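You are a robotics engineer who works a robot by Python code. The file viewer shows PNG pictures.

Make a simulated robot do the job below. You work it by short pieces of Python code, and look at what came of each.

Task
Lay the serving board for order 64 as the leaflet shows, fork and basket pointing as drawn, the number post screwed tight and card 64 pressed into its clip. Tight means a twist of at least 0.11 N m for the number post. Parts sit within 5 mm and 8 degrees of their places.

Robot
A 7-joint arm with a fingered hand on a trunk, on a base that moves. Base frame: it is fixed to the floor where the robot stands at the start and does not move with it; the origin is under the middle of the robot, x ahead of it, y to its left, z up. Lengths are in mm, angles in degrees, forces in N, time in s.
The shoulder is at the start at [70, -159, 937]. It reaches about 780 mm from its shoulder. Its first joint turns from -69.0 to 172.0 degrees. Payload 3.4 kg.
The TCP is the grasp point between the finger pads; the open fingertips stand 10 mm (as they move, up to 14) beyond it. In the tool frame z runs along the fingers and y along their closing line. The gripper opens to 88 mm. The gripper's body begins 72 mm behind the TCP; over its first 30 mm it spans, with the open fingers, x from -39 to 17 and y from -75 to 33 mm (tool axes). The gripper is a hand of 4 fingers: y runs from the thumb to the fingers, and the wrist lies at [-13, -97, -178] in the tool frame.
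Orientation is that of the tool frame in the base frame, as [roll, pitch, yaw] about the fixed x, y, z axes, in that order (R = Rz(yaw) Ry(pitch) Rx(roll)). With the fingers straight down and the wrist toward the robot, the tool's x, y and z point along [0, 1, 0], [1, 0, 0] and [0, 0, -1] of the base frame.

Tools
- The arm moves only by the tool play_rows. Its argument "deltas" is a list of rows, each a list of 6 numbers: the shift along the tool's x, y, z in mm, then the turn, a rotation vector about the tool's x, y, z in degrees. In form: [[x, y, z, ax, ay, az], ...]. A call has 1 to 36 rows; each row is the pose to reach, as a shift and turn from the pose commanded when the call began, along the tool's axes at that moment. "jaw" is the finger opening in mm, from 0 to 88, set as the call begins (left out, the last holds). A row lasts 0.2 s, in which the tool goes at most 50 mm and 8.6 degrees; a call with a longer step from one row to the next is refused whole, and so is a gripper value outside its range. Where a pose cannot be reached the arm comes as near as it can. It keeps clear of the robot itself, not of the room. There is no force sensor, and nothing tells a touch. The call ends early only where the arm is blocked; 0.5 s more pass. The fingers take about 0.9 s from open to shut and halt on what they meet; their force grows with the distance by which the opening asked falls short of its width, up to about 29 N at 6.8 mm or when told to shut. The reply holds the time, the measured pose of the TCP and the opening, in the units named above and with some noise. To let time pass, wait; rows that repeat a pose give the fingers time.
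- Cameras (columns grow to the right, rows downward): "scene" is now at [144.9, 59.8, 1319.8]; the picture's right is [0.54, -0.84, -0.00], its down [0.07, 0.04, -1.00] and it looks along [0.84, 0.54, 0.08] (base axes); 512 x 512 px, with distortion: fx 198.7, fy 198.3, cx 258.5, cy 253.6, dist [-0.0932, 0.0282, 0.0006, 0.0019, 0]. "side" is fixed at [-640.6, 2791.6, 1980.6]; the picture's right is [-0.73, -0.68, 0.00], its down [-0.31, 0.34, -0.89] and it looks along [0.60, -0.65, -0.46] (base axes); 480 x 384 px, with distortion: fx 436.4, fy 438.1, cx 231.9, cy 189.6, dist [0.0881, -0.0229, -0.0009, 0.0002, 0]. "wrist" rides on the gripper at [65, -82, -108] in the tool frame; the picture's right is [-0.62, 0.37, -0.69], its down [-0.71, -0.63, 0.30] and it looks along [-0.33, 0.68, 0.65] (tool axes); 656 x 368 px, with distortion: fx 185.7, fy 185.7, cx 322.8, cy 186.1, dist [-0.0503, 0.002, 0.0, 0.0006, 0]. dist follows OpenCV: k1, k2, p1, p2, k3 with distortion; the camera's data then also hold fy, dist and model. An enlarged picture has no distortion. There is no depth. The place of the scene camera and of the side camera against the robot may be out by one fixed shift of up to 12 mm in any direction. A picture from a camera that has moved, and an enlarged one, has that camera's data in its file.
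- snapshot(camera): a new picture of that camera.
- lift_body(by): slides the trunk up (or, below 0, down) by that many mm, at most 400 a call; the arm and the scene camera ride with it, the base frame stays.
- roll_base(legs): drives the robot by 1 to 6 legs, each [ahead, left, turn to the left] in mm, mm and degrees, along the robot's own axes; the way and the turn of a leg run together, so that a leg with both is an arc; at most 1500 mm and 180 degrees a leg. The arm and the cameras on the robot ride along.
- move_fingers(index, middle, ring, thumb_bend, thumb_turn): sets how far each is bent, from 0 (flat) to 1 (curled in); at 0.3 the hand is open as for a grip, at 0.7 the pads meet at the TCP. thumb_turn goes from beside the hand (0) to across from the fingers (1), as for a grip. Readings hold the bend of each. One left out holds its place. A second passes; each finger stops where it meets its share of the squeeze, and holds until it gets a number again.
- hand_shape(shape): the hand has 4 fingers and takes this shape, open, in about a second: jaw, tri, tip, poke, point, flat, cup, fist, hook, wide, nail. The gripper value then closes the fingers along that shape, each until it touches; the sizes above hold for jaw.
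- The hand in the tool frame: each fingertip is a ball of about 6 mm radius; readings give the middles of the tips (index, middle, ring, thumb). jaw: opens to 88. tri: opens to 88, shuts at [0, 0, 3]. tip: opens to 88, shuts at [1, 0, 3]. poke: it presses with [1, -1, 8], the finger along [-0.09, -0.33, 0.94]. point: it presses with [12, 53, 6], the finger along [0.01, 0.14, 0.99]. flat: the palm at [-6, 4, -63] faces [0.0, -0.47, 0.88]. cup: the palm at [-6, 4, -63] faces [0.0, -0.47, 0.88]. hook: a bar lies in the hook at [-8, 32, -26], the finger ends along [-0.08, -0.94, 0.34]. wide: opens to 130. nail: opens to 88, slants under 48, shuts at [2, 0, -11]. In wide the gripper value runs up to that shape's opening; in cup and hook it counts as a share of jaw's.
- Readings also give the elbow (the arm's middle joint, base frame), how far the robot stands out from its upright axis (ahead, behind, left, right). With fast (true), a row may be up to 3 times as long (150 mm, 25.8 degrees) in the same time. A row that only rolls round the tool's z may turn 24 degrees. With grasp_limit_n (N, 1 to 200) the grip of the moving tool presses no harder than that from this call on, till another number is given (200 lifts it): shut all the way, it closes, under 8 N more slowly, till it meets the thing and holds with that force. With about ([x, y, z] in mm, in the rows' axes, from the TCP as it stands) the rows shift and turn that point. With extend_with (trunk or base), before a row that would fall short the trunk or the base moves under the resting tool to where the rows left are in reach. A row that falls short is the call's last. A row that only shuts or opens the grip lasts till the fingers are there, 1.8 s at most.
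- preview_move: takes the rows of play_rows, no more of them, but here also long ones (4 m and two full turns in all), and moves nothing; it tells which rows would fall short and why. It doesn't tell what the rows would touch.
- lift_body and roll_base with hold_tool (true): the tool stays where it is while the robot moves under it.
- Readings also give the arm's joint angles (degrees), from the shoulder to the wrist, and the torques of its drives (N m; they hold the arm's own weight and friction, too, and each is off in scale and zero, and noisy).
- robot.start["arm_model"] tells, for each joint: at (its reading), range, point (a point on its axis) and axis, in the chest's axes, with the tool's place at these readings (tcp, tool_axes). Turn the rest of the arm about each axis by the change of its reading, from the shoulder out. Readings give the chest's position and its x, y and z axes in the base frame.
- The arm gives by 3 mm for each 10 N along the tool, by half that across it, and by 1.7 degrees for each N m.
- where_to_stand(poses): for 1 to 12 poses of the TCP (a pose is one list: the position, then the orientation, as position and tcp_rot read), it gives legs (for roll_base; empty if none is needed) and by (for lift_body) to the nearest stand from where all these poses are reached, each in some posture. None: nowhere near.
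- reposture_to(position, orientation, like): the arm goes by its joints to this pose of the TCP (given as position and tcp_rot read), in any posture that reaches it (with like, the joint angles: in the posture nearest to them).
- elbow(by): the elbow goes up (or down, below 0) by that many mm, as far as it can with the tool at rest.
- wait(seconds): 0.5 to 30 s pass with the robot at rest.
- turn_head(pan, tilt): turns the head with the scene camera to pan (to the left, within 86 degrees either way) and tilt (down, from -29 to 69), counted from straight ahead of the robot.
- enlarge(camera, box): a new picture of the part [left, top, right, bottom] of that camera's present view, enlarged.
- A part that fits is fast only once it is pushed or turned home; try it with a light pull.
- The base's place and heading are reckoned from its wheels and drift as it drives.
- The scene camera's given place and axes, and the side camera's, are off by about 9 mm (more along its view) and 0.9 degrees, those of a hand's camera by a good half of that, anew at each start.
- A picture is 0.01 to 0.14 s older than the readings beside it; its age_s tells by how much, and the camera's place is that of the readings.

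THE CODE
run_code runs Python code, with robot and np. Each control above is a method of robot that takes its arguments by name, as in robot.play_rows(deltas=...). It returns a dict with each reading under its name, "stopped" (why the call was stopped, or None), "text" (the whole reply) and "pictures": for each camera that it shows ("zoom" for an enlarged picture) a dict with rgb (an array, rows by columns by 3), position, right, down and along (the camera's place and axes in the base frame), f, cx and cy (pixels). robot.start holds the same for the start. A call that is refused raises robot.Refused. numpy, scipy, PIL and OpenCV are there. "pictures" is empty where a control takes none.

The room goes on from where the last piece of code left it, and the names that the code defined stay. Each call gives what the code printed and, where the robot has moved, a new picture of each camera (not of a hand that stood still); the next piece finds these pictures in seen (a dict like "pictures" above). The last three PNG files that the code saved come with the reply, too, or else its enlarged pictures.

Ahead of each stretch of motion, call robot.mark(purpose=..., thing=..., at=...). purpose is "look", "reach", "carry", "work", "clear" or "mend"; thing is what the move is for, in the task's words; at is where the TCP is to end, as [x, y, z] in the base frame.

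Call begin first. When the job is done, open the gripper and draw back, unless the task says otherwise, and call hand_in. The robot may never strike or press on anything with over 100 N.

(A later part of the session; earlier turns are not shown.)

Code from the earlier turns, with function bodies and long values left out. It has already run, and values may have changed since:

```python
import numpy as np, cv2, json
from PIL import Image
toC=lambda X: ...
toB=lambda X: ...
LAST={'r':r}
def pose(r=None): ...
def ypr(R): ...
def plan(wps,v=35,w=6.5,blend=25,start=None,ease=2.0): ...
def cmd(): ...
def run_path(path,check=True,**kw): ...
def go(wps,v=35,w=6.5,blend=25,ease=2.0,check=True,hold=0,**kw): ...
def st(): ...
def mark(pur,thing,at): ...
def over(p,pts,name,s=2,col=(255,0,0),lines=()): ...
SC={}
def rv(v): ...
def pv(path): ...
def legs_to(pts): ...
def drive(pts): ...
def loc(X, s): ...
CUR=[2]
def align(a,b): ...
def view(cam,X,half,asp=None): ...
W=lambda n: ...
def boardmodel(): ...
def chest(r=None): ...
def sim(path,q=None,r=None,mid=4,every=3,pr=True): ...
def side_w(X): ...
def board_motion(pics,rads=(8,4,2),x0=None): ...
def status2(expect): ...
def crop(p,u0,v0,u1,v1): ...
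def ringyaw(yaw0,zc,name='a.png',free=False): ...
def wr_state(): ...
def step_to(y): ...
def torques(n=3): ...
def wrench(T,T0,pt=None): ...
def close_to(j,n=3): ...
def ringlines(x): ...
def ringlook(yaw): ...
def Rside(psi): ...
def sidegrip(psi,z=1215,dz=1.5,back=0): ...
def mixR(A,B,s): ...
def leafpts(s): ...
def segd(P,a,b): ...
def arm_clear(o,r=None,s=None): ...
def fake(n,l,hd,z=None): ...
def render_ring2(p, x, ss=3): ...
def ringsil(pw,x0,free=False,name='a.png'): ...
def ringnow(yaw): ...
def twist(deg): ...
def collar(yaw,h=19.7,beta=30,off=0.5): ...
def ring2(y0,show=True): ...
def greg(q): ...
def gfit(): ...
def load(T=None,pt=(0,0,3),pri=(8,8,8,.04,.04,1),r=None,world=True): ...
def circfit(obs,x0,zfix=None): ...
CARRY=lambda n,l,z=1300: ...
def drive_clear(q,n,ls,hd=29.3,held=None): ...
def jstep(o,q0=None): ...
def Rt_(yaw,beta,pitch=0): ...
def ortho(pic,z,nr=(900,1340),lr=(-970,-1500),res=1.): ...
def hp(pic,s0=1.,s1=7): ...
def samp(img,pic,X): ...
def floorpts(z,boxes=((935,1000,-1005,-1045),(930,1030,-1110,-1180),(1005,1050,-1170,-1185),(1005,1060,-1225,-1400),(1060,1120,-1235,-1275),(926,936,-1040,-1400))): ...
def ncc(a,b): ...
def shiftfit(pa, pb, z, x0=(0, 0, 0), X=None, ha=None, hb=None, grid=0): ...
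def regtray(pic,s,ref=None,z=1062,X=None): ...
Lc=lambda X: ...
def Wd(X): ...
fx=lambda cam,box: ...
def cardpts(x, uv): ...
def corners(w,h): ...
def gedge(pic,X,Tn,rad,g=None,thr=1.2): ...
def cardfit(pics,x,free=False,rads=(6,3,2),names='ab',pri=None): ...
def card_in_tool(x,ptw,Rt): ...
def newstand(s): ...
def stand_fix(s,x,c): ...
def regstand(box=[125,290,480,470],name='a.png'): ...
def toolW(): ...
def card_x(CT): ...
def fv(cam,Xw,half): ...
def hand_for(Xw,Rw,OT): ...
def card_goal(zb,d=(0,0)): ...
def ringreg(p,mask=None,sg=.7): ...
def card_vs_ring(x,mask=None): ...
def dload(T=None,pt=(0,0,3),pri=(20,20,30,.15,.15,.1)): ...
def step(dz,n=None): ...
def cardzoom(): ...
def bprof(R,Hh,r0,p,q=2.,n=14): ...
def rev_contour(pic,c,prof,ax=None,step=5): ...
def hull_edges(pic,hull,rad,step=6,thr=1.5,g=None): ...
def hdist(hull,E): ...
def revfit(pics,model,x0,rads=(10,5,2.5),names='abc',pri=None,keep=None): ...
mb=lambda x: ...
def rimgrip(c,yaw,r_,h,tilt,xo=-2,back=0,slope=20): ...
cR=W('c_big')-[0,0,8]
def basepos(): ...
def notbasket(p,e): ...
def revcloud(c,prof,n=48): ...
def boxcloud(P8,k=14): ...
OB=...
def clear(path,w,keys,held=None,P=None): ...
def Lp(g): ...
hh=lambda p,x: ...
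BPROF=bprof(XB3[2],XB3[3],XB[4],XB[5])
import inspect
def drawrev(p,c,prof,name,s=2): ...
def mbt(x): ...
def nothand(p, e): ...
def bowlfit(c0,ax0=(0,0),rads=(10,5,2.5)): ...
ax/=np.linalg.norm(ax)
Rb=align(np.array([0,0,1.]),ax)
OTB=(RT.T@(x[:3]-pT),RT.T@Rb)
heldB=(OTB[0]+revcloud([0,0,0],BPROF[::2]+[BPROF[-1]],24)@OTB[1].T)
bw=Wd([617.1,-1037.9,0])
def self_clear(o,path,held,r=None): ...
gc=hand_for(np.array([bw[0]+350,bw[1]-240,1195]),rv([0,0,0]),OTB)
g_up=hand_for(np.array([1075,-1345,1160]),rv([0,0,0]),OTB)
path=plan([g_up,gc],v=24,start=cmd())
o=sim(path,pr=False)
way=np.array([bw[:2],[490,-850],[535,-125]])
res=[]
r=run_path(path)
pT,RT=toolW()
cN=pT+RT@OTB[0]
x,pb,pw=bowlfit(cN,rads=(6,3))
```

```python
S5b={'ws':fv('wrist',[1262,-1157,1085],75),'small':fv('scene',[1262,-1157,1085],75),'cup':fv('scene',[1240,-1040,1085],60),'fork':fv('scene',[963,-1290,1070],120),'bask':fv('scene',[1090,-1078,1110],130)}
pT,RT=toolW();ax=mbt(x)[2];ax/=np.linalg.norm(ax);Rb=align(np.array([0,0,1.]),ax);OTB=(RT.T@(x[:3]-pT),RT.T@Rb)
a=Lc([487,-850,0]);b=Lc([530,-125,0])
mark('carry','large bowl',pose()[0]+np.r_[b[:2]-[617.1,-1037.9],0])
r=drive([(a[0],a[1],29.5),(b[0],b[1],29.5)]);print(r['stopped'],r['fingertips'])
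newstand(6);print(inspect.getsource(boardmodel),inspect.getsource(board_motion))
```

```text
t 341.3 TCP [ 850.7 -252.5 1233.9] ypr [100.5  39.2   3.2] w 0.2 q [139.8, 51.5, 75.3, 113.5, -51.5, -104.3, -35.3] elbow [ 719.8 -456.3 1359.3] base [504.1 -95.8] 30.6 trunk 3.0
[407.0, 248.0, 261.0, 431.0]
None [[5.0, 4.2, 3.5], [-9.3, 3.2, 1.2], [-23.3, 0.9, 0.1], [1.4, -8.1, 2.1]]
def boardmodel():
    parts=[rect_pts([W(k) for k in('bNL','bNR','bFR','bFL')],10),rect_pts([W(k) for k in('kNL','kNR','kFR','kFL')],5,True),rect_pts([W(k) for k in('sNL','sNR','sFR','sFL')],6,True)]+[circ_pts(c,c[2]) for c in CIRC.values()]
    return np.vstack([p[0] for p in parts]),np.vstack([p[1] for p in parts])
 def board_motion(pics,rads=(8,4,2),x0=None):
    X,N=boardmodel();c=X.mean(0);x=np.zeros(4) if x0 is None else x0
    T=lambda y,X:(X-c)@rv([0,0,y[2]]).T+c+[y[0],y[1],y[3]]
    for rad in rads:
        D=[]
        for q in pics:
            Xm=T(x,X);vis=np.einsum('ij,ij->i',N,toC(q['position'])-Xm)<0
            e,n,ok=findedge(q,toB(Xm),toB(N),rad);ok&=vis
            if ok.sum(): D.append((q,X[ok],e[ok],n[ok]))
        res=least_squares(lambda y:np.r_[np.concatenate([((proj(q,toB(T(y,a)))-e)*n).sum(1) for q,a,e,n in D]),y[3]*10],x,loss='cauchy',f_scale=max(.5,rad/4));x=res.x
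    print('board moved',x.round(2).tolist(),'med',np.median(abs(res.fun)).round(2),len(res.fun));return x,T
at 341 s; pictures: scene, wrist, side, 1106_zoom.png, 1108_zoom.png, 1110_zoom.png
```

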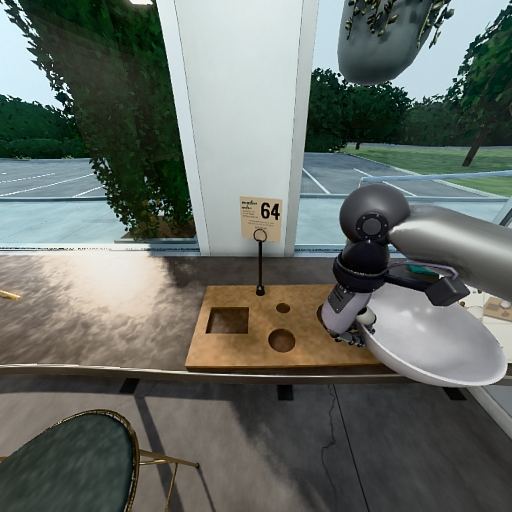

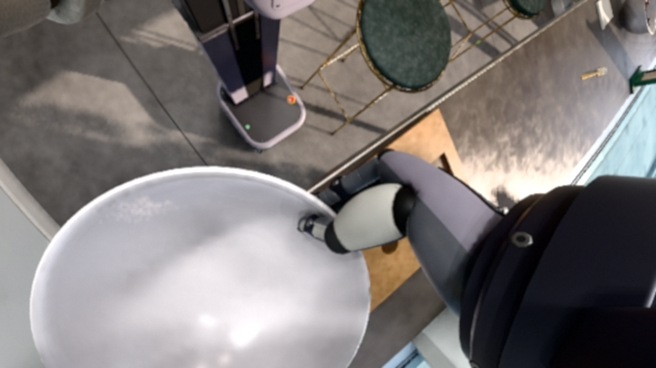

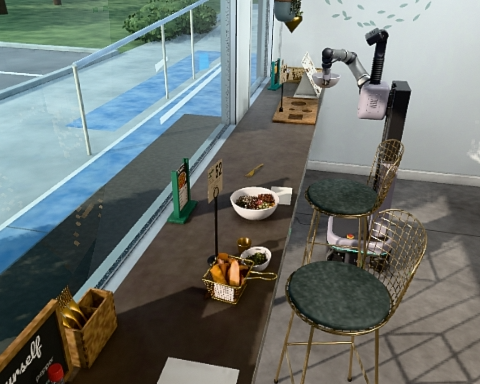

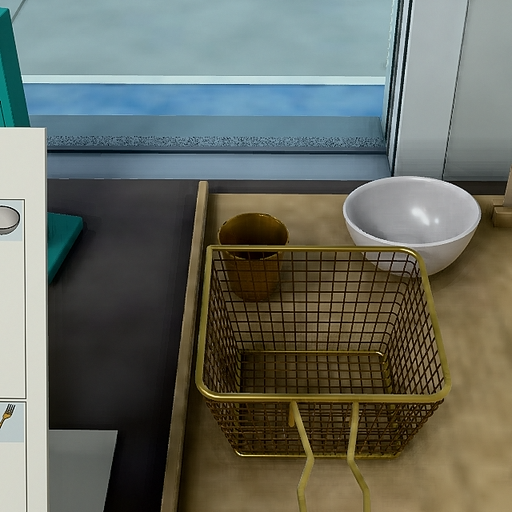

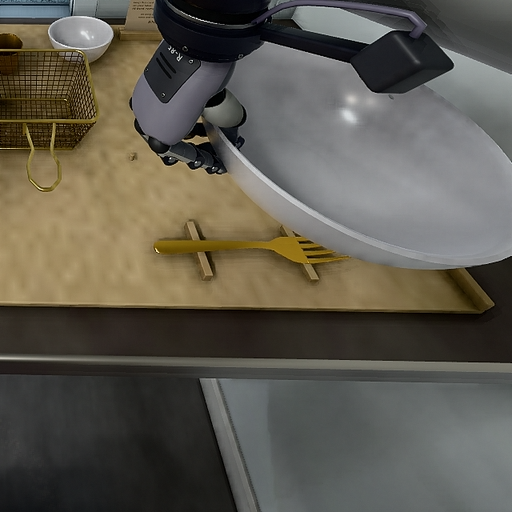

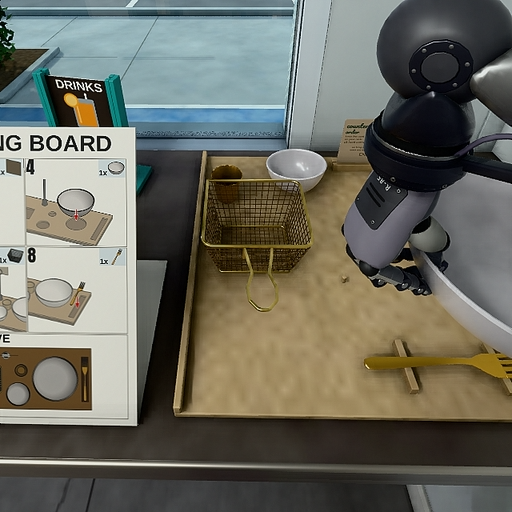

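```python
regstand([175,235,385,395],'c.png')
pT,RT=toolW();cN=pT+RT@OTB[0];x,pb,pw=bowlfit(cN,rads=(12,6,3));print(x[:3]-cN,cN)
```

```text
board moved [-4.71, 14.39, 0.3, 0.01] med 0.01 209
board moved [-0.0, 0.0, -0.0, 0.0] med 0.02 209
SC [21.6, -14.39, -0.19] STUD [1127.8  -86.6 1080. ]
fit [875.91, -359.82, 1192.11, -0.85, -0.39] [68, 99] med 0.18
[ 3.4  0.8 -0.8] [ 872.5 -360.6 1193. ]
at 341 s; pictures: c.png, a.png, b.png
```

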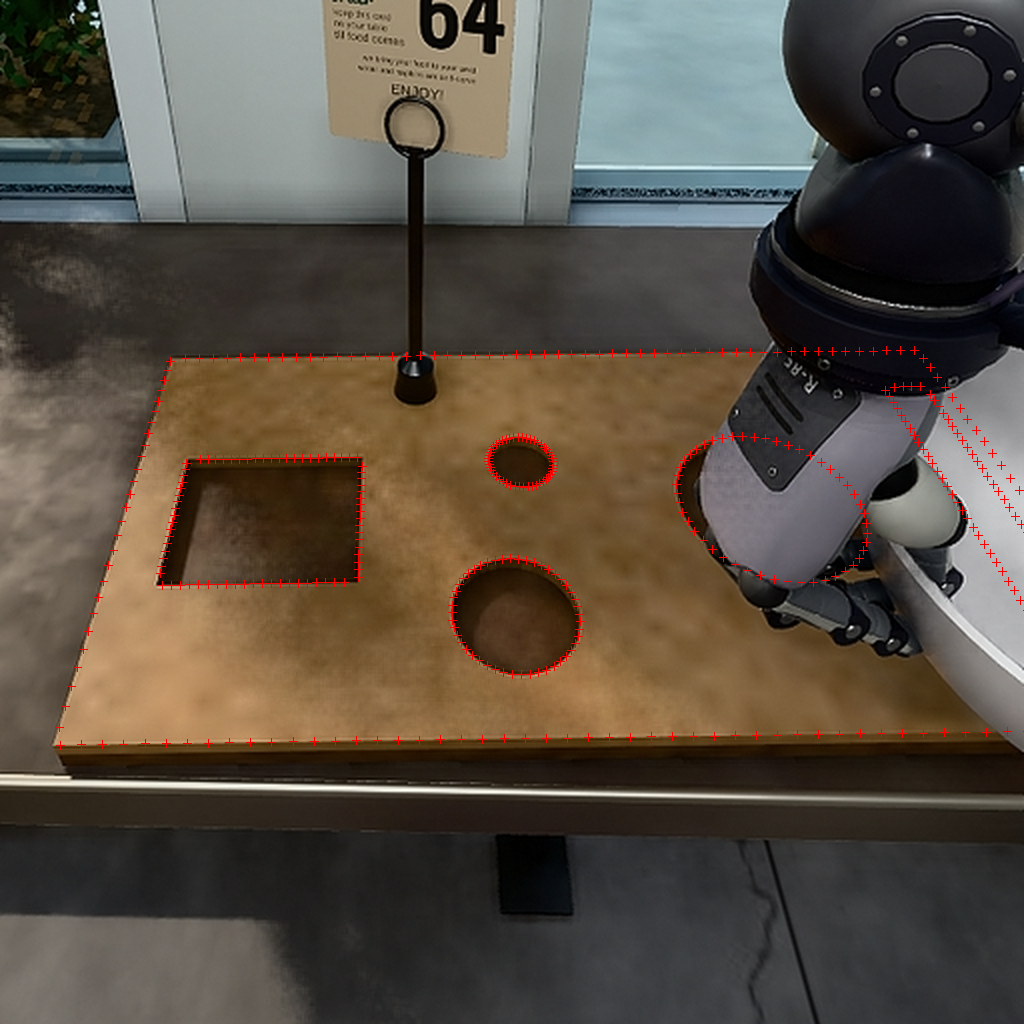

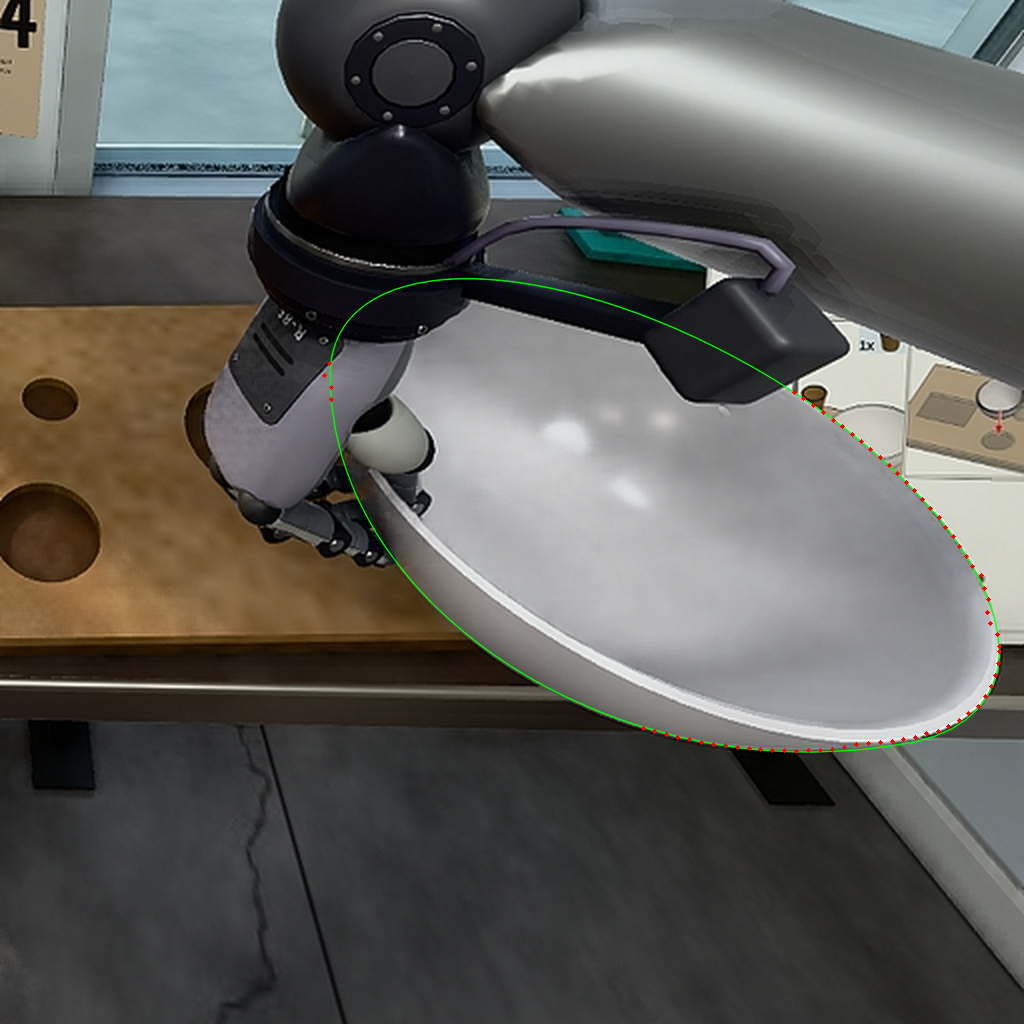

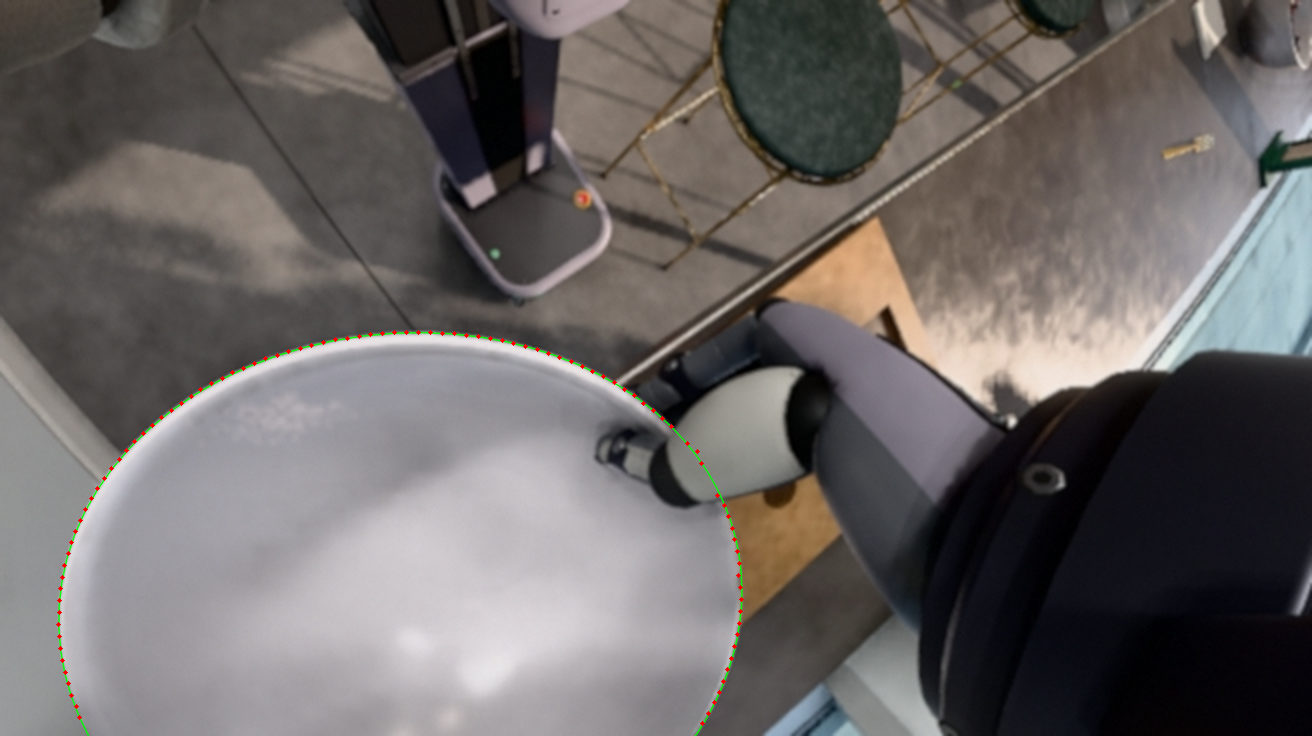

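```python
def setOT(x):
    pT,RT=toolW();ax=mbt(x)[2];ax=ax/np.linalg.norm(ax);return (RT.T@(x[:3]-pT),RT.T@align(np.array([0,0,1.]),ax))
OTB=setOT(x);heldB=(OTB[0]+revcloud([0,0,0],BPROF[::2]+[BPROF[-1]],24)@OTB[1].T)
print(W('c_big'),cR)
u=np.array([np.sin(np.radians(16)),np.cos(np.radians(16)),0])
OB['card']=np.array([np.array([1139,-112,1318])+u*a+[0,0,b] for a in np.linspace(-55,55,12) for b in np.linspace(-58,58,12)]+[[1139.8,-111.8,z] for z in range(1069,1270,8)])
err=pose()[0]-cmd()[0];print('err',err)
g1=hand_for(np.r_[cR[:2]-[25,3],1125],np.eye(3),OTB);g2=hand_for(np.r_[cR[:2],1061+20],np.eye(3),OTB)
path=plan([g1,g2],v=24,start=cmd());o=sim(path,pr=True)
print(len(path),pv(path),'self',self_clear(o,path,heldB),'leaf',arm_clear(o));clear(path,46,['card'],held=heldB)
cc=loc(toB(OB['card']),CUR[0]);print([round(min(segd(cc,el,wr)-55,segd(cc,wr,wr+1e-3)-60)) for q,e,el,wr in o])
```

```text
[1044.9 -325.3 1069. ] [1044.9 -325.3 1061. ]
err [0. 0. 0.]
0 [ 140.   51.   74.  113.  -52. -104.  -36.] 0.0 el [ 719. -452. 1360.] wr [ 872. -211. 1430.]
3 [135.  44.  69. 103. -56. -98. -42.] 0.0 el [ 750. -425. 1363.] wr [ 931. -198. 1402.]
6 [129.  35.  65.  89. -59. -94. -50.] 0.0 el [ 785. -387. 1358.] wr [ 995. -183. 1373.]
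9 [122.  29.  61.  80. -61. -89. -54.] 0.0 el [ 809. -363. 1340.] wr [1036. -176. 1325.]
10 [122.  29.  61.  80. -60. -88. -55.] 0.0 el [ 811. -360. 1338.] wr [1039. -176. 1320.]
11 every row is in reach self [53, 65, 79, 86, 92, 98, 102, 106, 110, 111, 111] leaf [256, 251, 245, 238, 232, 226, 220, 215, 209, 205, 204]
card [211, 193, 170, 147, 124, 101, 79, 60, 48, 39, 36]
[196, 179, 155, 132, 109, 86, 65, 46, 33, 24, 22]
at 341 s; pictures: scene, wrist, side
```

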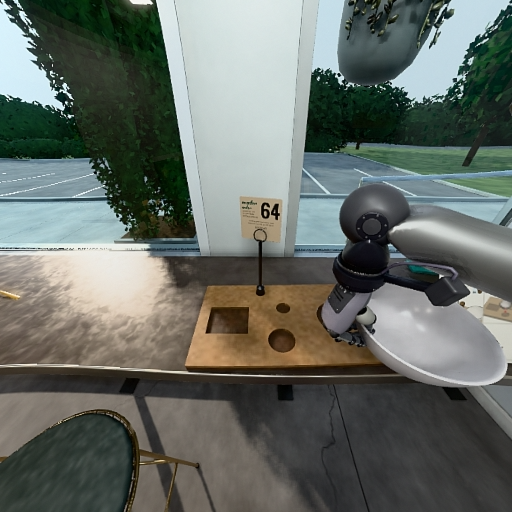

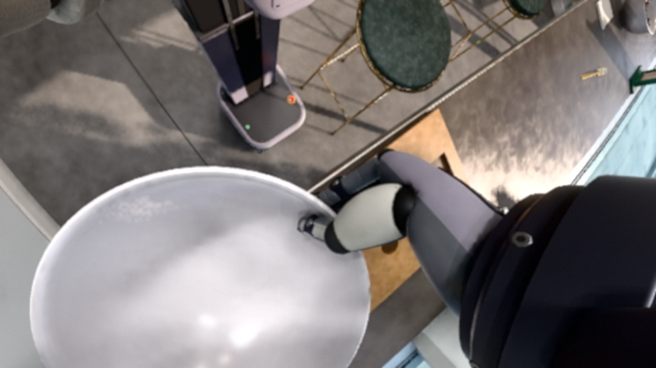

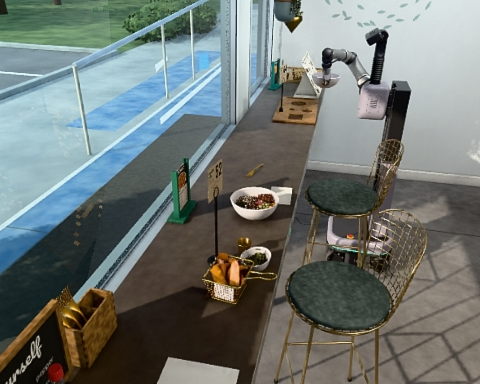

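```python
YW=20
g1=hand_for(np.r_[cR[:2]-[25,3],1125],rv([0,0,YW*.9]),OTB);g2=hand_for(np.r_[cR[:2],1061+20],rv([0,0,YW]),OTB)
path=plan([g1,g2],v=22,start=cmd());o=sim(path,pr=True)
t=pv(path);print(len(path),t,'self',self_clear(o,path,heldB),'leaf',arm_clear(o));clear(path,46,['card'],held=heldB)
cl=[round(min(segd(cc,el,wr)-55,segd(cc,wr,wr+1e-3)-60)) for q,e,el,wr in o];print(cl)
assert min(cl)>45 and t.startswith('every row')
mark('carry','large bowl',g2[0]-[0,0,20])
r=run_path(path);st();print(r['fingertips'])
pT,RT=toolW();cN=pT+RT@OTB[0];x,pb,pw=bowlfit(cN,rads=(8,4,2.5));print(x[:3]-cN,x[:3]-cR)
```

```text
0 [ 140.   51.   74.  113.  -52. -104.  -37.] 0.0 el [ 719. -453. 1359.] wr [ 870. -211. 1430.]
3 [135.  46.  70. 107. -57. -99. -48.] 0.0 el [ 744. -433. 1359.] wr [ 916. -199. 1401.]
6 [130.  40.  67.  98. -61. -94. -61.] 0.0 el [ 772. -408. 1354.] wr [ 964. -186. 1370.]
9 [125.  36.  63.  94. -64. -88. -67.] 0.0 el [ 791. -394. 1341.] wr [ 994. -182. 1325.]
10 [124.  36.  63.  93. -64. -88. -67.] 0.0 el [ 792. -393. 1340.] wr [ 996. -182. 1320.]
11 every row is in reach self [54, 67, 79, 87, 93, 99, 104, 108, 111, 111, 112] leaf [256, 252, 245, 239, 233, 227, 221, 215, 209, 204, 203]
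card [212, 198, 179, 161, 143, 126, 110, 96, 87, 80, 78]
[198, 183, 165, 147, 129, 111, 95, 82, 72, 66, 64]
t 344.3 TCP [ 992.1 -227.1 1121.2] ypr [121.2  39.2   4.4] w 0.5 q [119.6, 37.1, 69.2, 93.4, -67.8, -91.0, -65.7] elbow [ 797.  -398.3 1324. ] base [504.1 -95.8] 30.6 trunk 3.0
[[6.1, 2.2, 3.7], [-7.6, 2.8, 1.1], [-22.6, 0.1, -0.2], [1.4, -8.1, 2.1]]
fit [1045.42, -326.77, 1080.55, 1.55, 0.46] [49, 100] med 0.27
[ 1.1 -1.1  1. ] [ 0.5 -1.4 19.6]
at 344 s; pictures: scene, wrist, side, a.png, b.png
```

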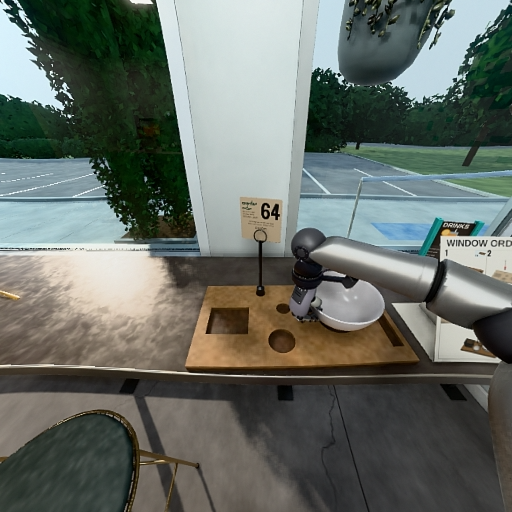

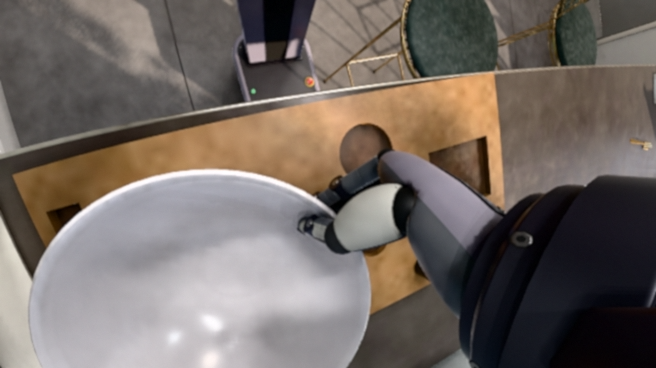

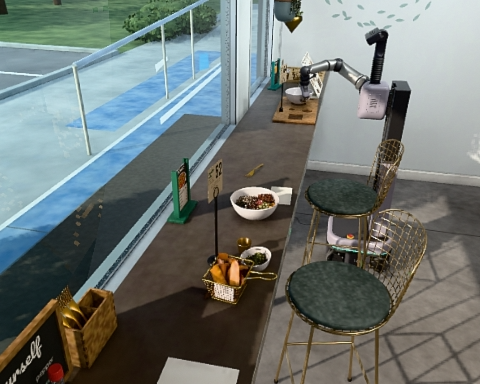

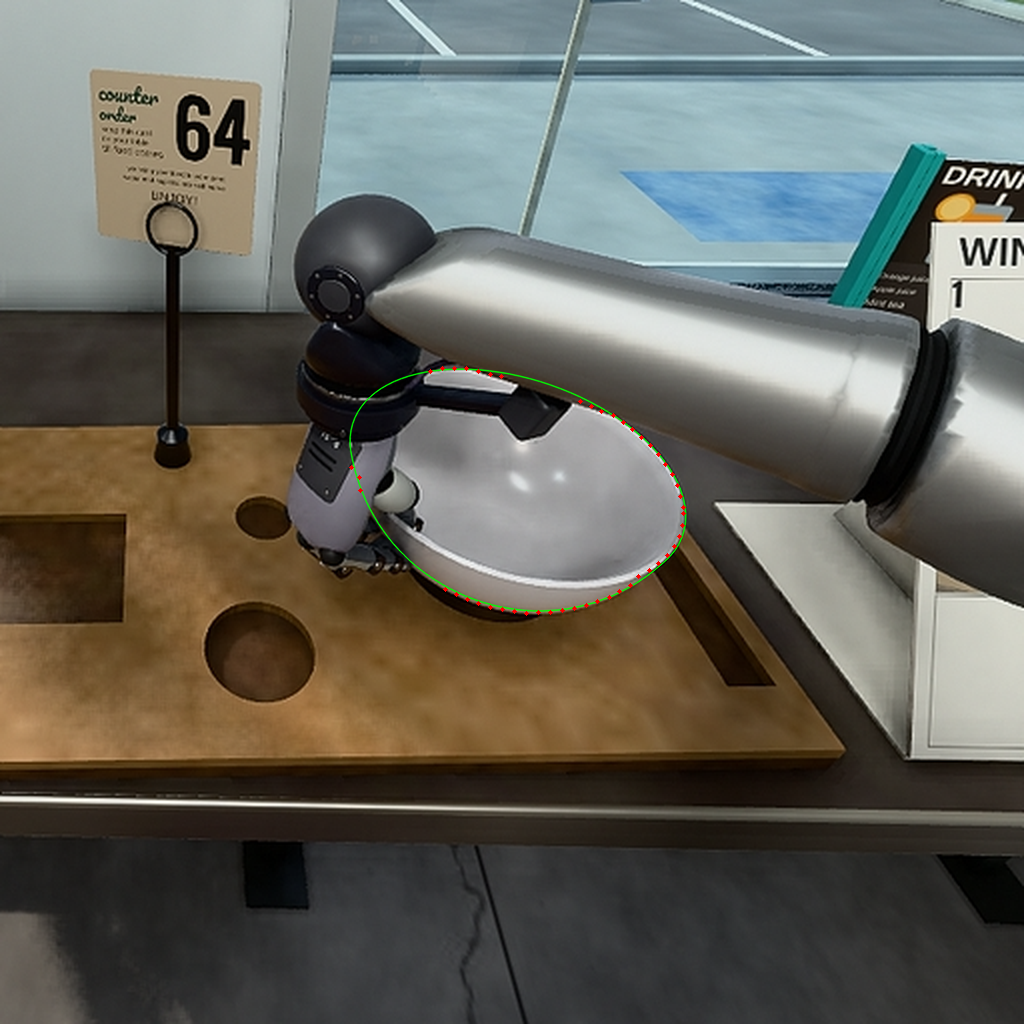

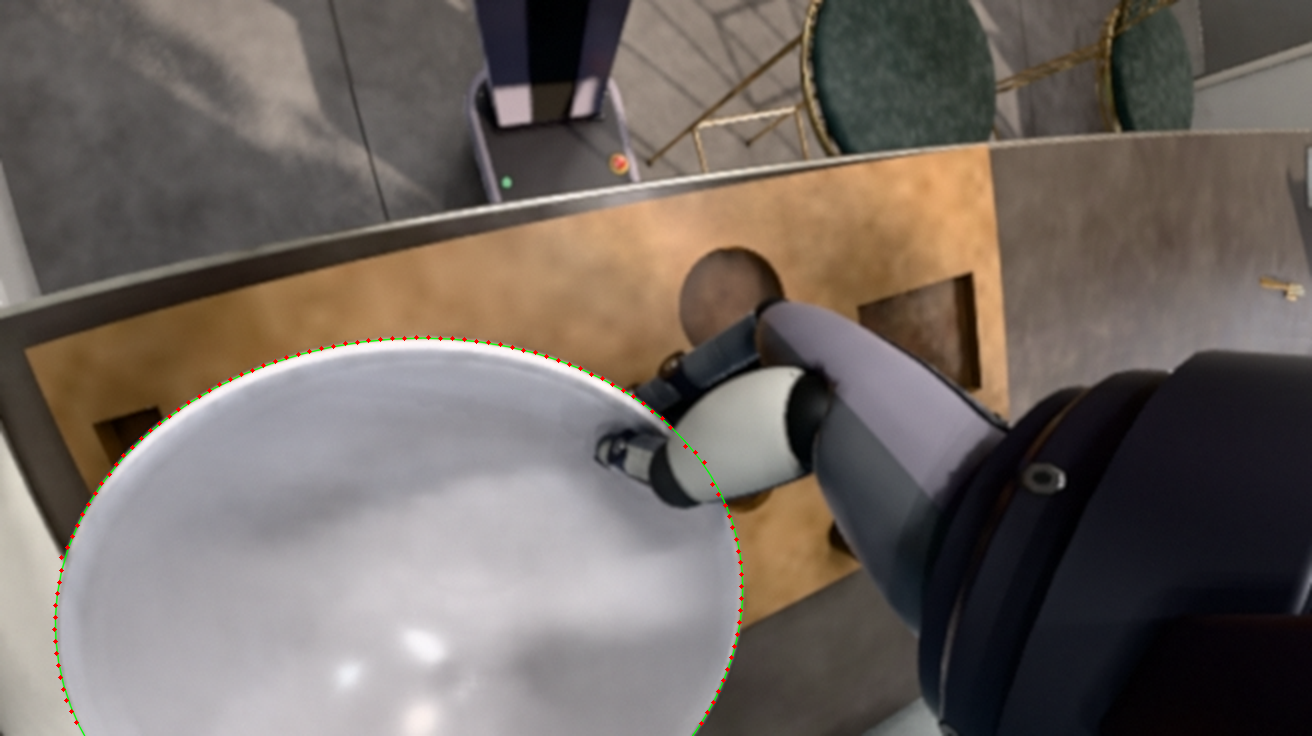

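```python
pbd=fx('scene',[175,240,430,400]);xb,_=board_motion([pbd],rads=(3,2));xb2,_=board_motion([pw],rads=(4,2))
x2=x.copy();x2[3:]*=.7;x2[:2]+=np.tan(np.radians(x[3:]*.3))*60
OTB=setOT(x2);err=pose()[0]-cmd()[0];print(err)
g3=hand_for(np.r_[cR[:2]+xb[:2],1061+11],rv([0,0,YW]),OTB);g4=hand_for(np.r_[cR[:2]+xb[:2],1061-0.5],rv([0,0,YW]),OTB)
dR=pose()[1]@cmd()[1].T
print(g4[0]-pose()[0],ypr(g4[1]))
assert np.abs(xb[:2]).max()<2
r=go([(g3[0]-err,dR.T@g3[1]),(g4[0]-err,dR.T@g4[1])],v=5,w=1.5,blend=4,ease=1.5);print(r['fingertips'])
pT,RT=toolW();cN=pT+RT@OTB[0];x,pb,pw=bowlfit(cN,rads=(6,3,2));print(x[:3]-cN,x[:3]-cR);w=load()
```

```text
board moved [-0.22, 0.01, -0.0, 0.46] med 0.01 228
board moved [-1.05, 0.6, 0.12, 1.13] med 0.26 179
[-0.4 -0.4 -1.2]
[-24.8 -18.2 -20.4] [140.3  39.5   3. ]
t 348.3 TCP [ 966.4 -243.7 1104. ] ypr [140.6  40.2   3.1] w 0.0 q [119.5, 46.5, 70.1, 107.6, -73.1, -89.3, -80.1] elbow [ 770.9 -432.6 1311. ] base [504.1 -95.8] 30.6 trunk 3.0
[[6.1, 2.7, 2.9], [-9.0, 1.6, 0.8], [-22.6, 0.1, -0.2], [1.4, -8.1, 2.1]]
fit [1044.93, -325.44, 1067.42, -2.29, 1.83] [36, 94] med 0.16
[ 0.5 -1.7  2.7] [ 0.  -0.1  6.4]
on the world: force [ 1.7 -1.2 -2.1] torque [-0.024, -0.042, -0.007] sd [0.32, 0.34, 0.6, 0.04, 0.04, 0.02]
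at 348 s; pictures: scene, wrist, side, a.png, b.png
```

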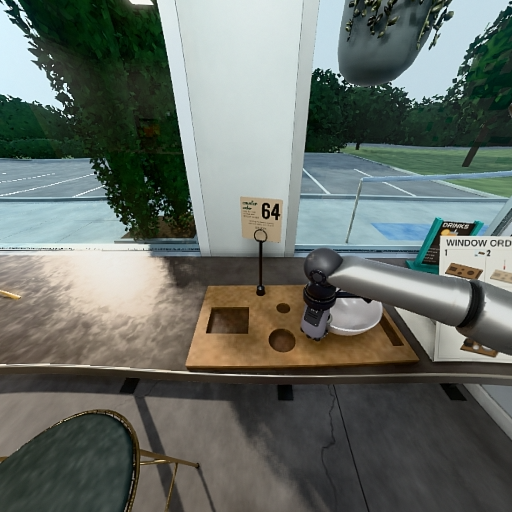

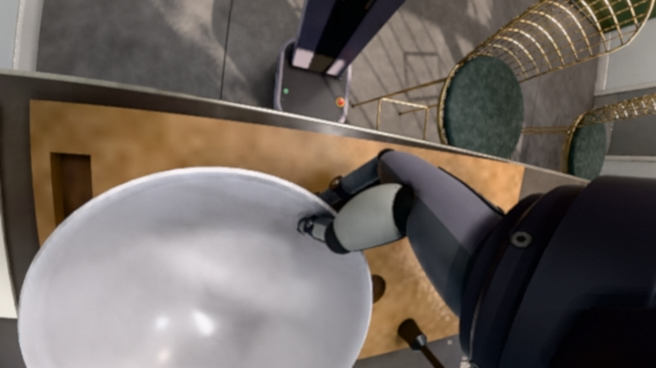

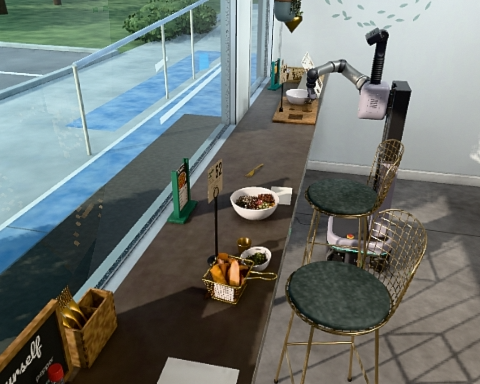

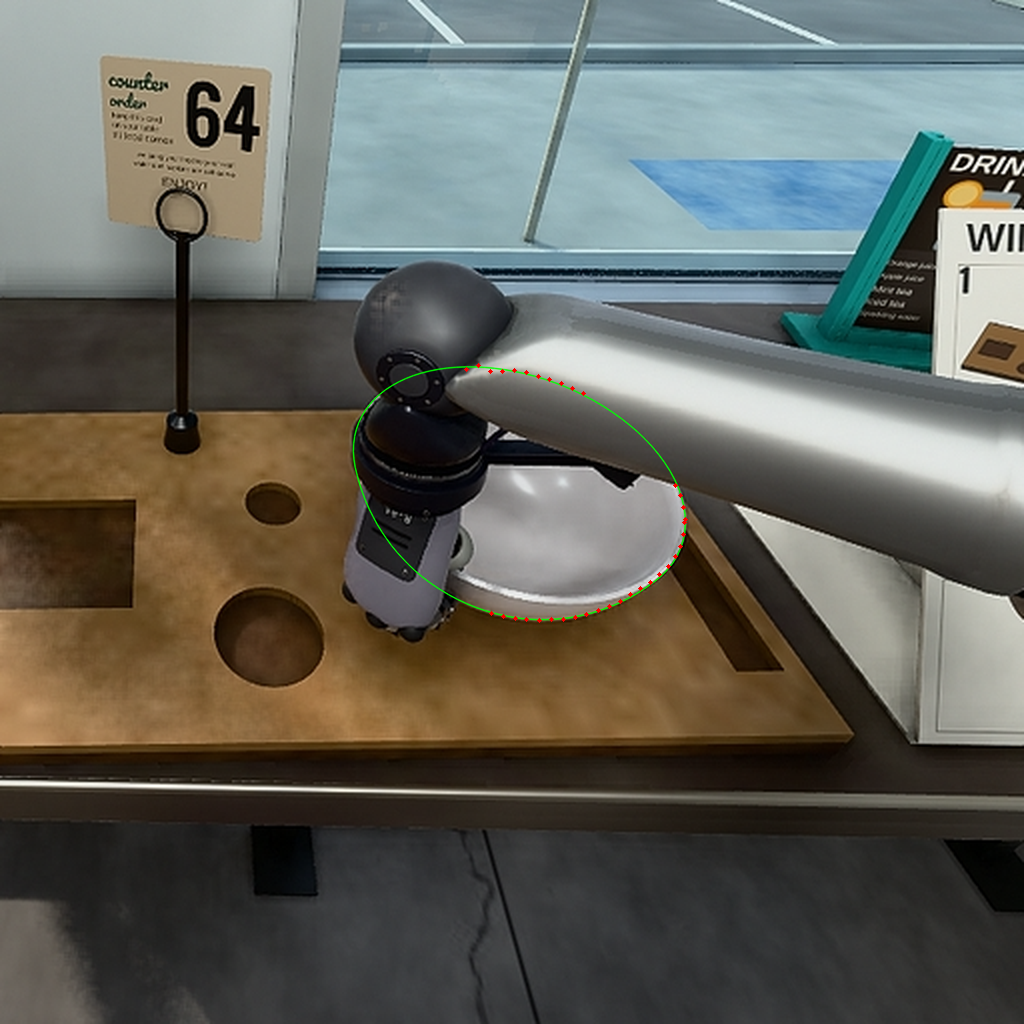

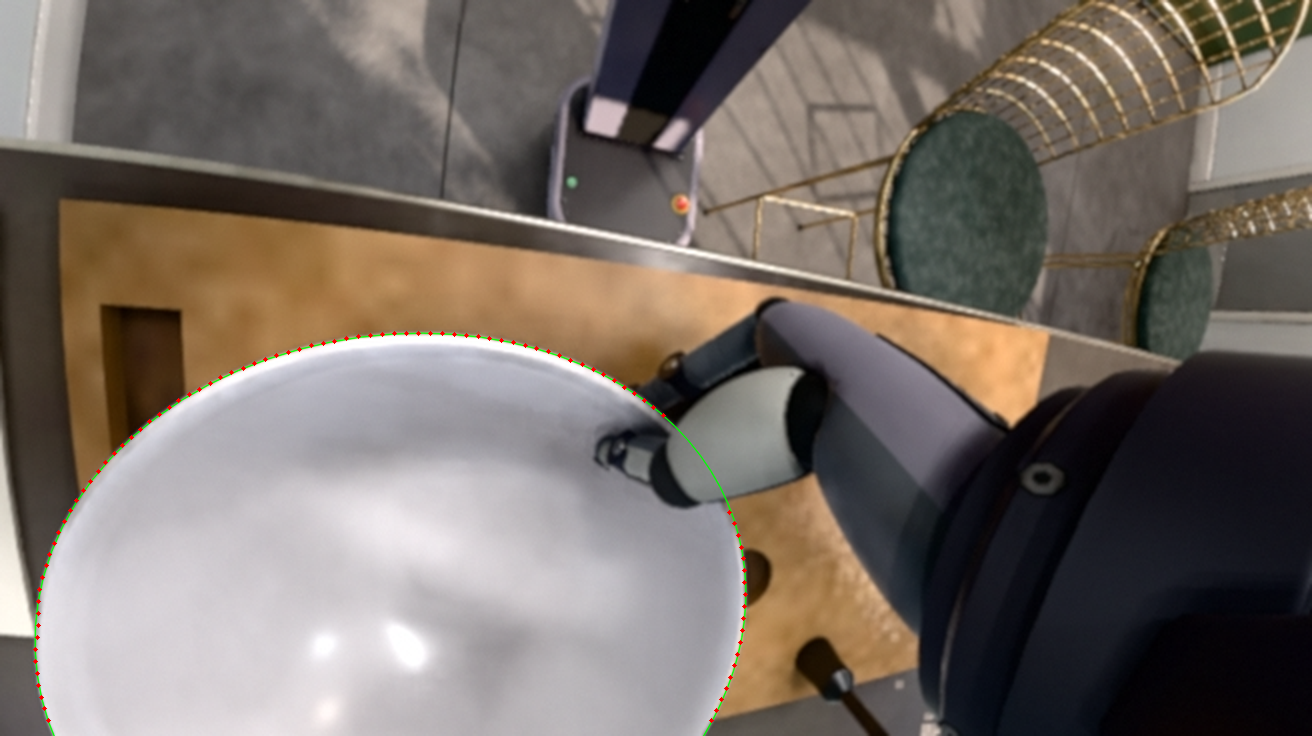

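```python
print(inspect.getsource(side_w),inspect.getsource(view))
ps=view('side',Lc(cR+[0,0,30]),130);Image.fromarray(ps['rgb']).resize((1024,1024),Image.LANCZOS).save('a.png')
pk=fv('wrist',(W('sNL')+W('sNR'))/2+[20,0,0],45)
L=[toB(np.array([W(k) for k in('sFL','sNL','sNR','sFR')])+[0,0,-d]) for d in (0,4,8,12)]
over(pk,[], 'b.png',lines=L)
pk2=fv('scene',(W('kFL')+W('kNR'))/2,70)
L=[toB(np.array([W(k) for k in('kNL','kFL','kFR','kNR')])+[0,0,-d]) for d in (0,8)]
over(pk2,[], 'c.png',lines=L)
```

```text
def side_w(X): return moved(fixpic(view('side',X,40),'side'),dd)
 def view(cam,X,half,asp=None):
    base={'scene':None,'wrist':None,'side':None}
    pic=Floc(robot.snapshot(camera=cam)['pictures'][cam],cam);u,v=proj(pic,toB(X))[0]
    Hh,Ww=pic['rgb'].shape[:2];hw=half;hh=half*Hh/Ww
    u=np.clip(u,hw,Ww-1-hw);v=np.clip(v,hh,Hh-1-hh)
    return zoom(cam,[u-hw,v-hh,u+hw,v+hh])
at 348 s; pictures: a.png, b.png, c.png
```

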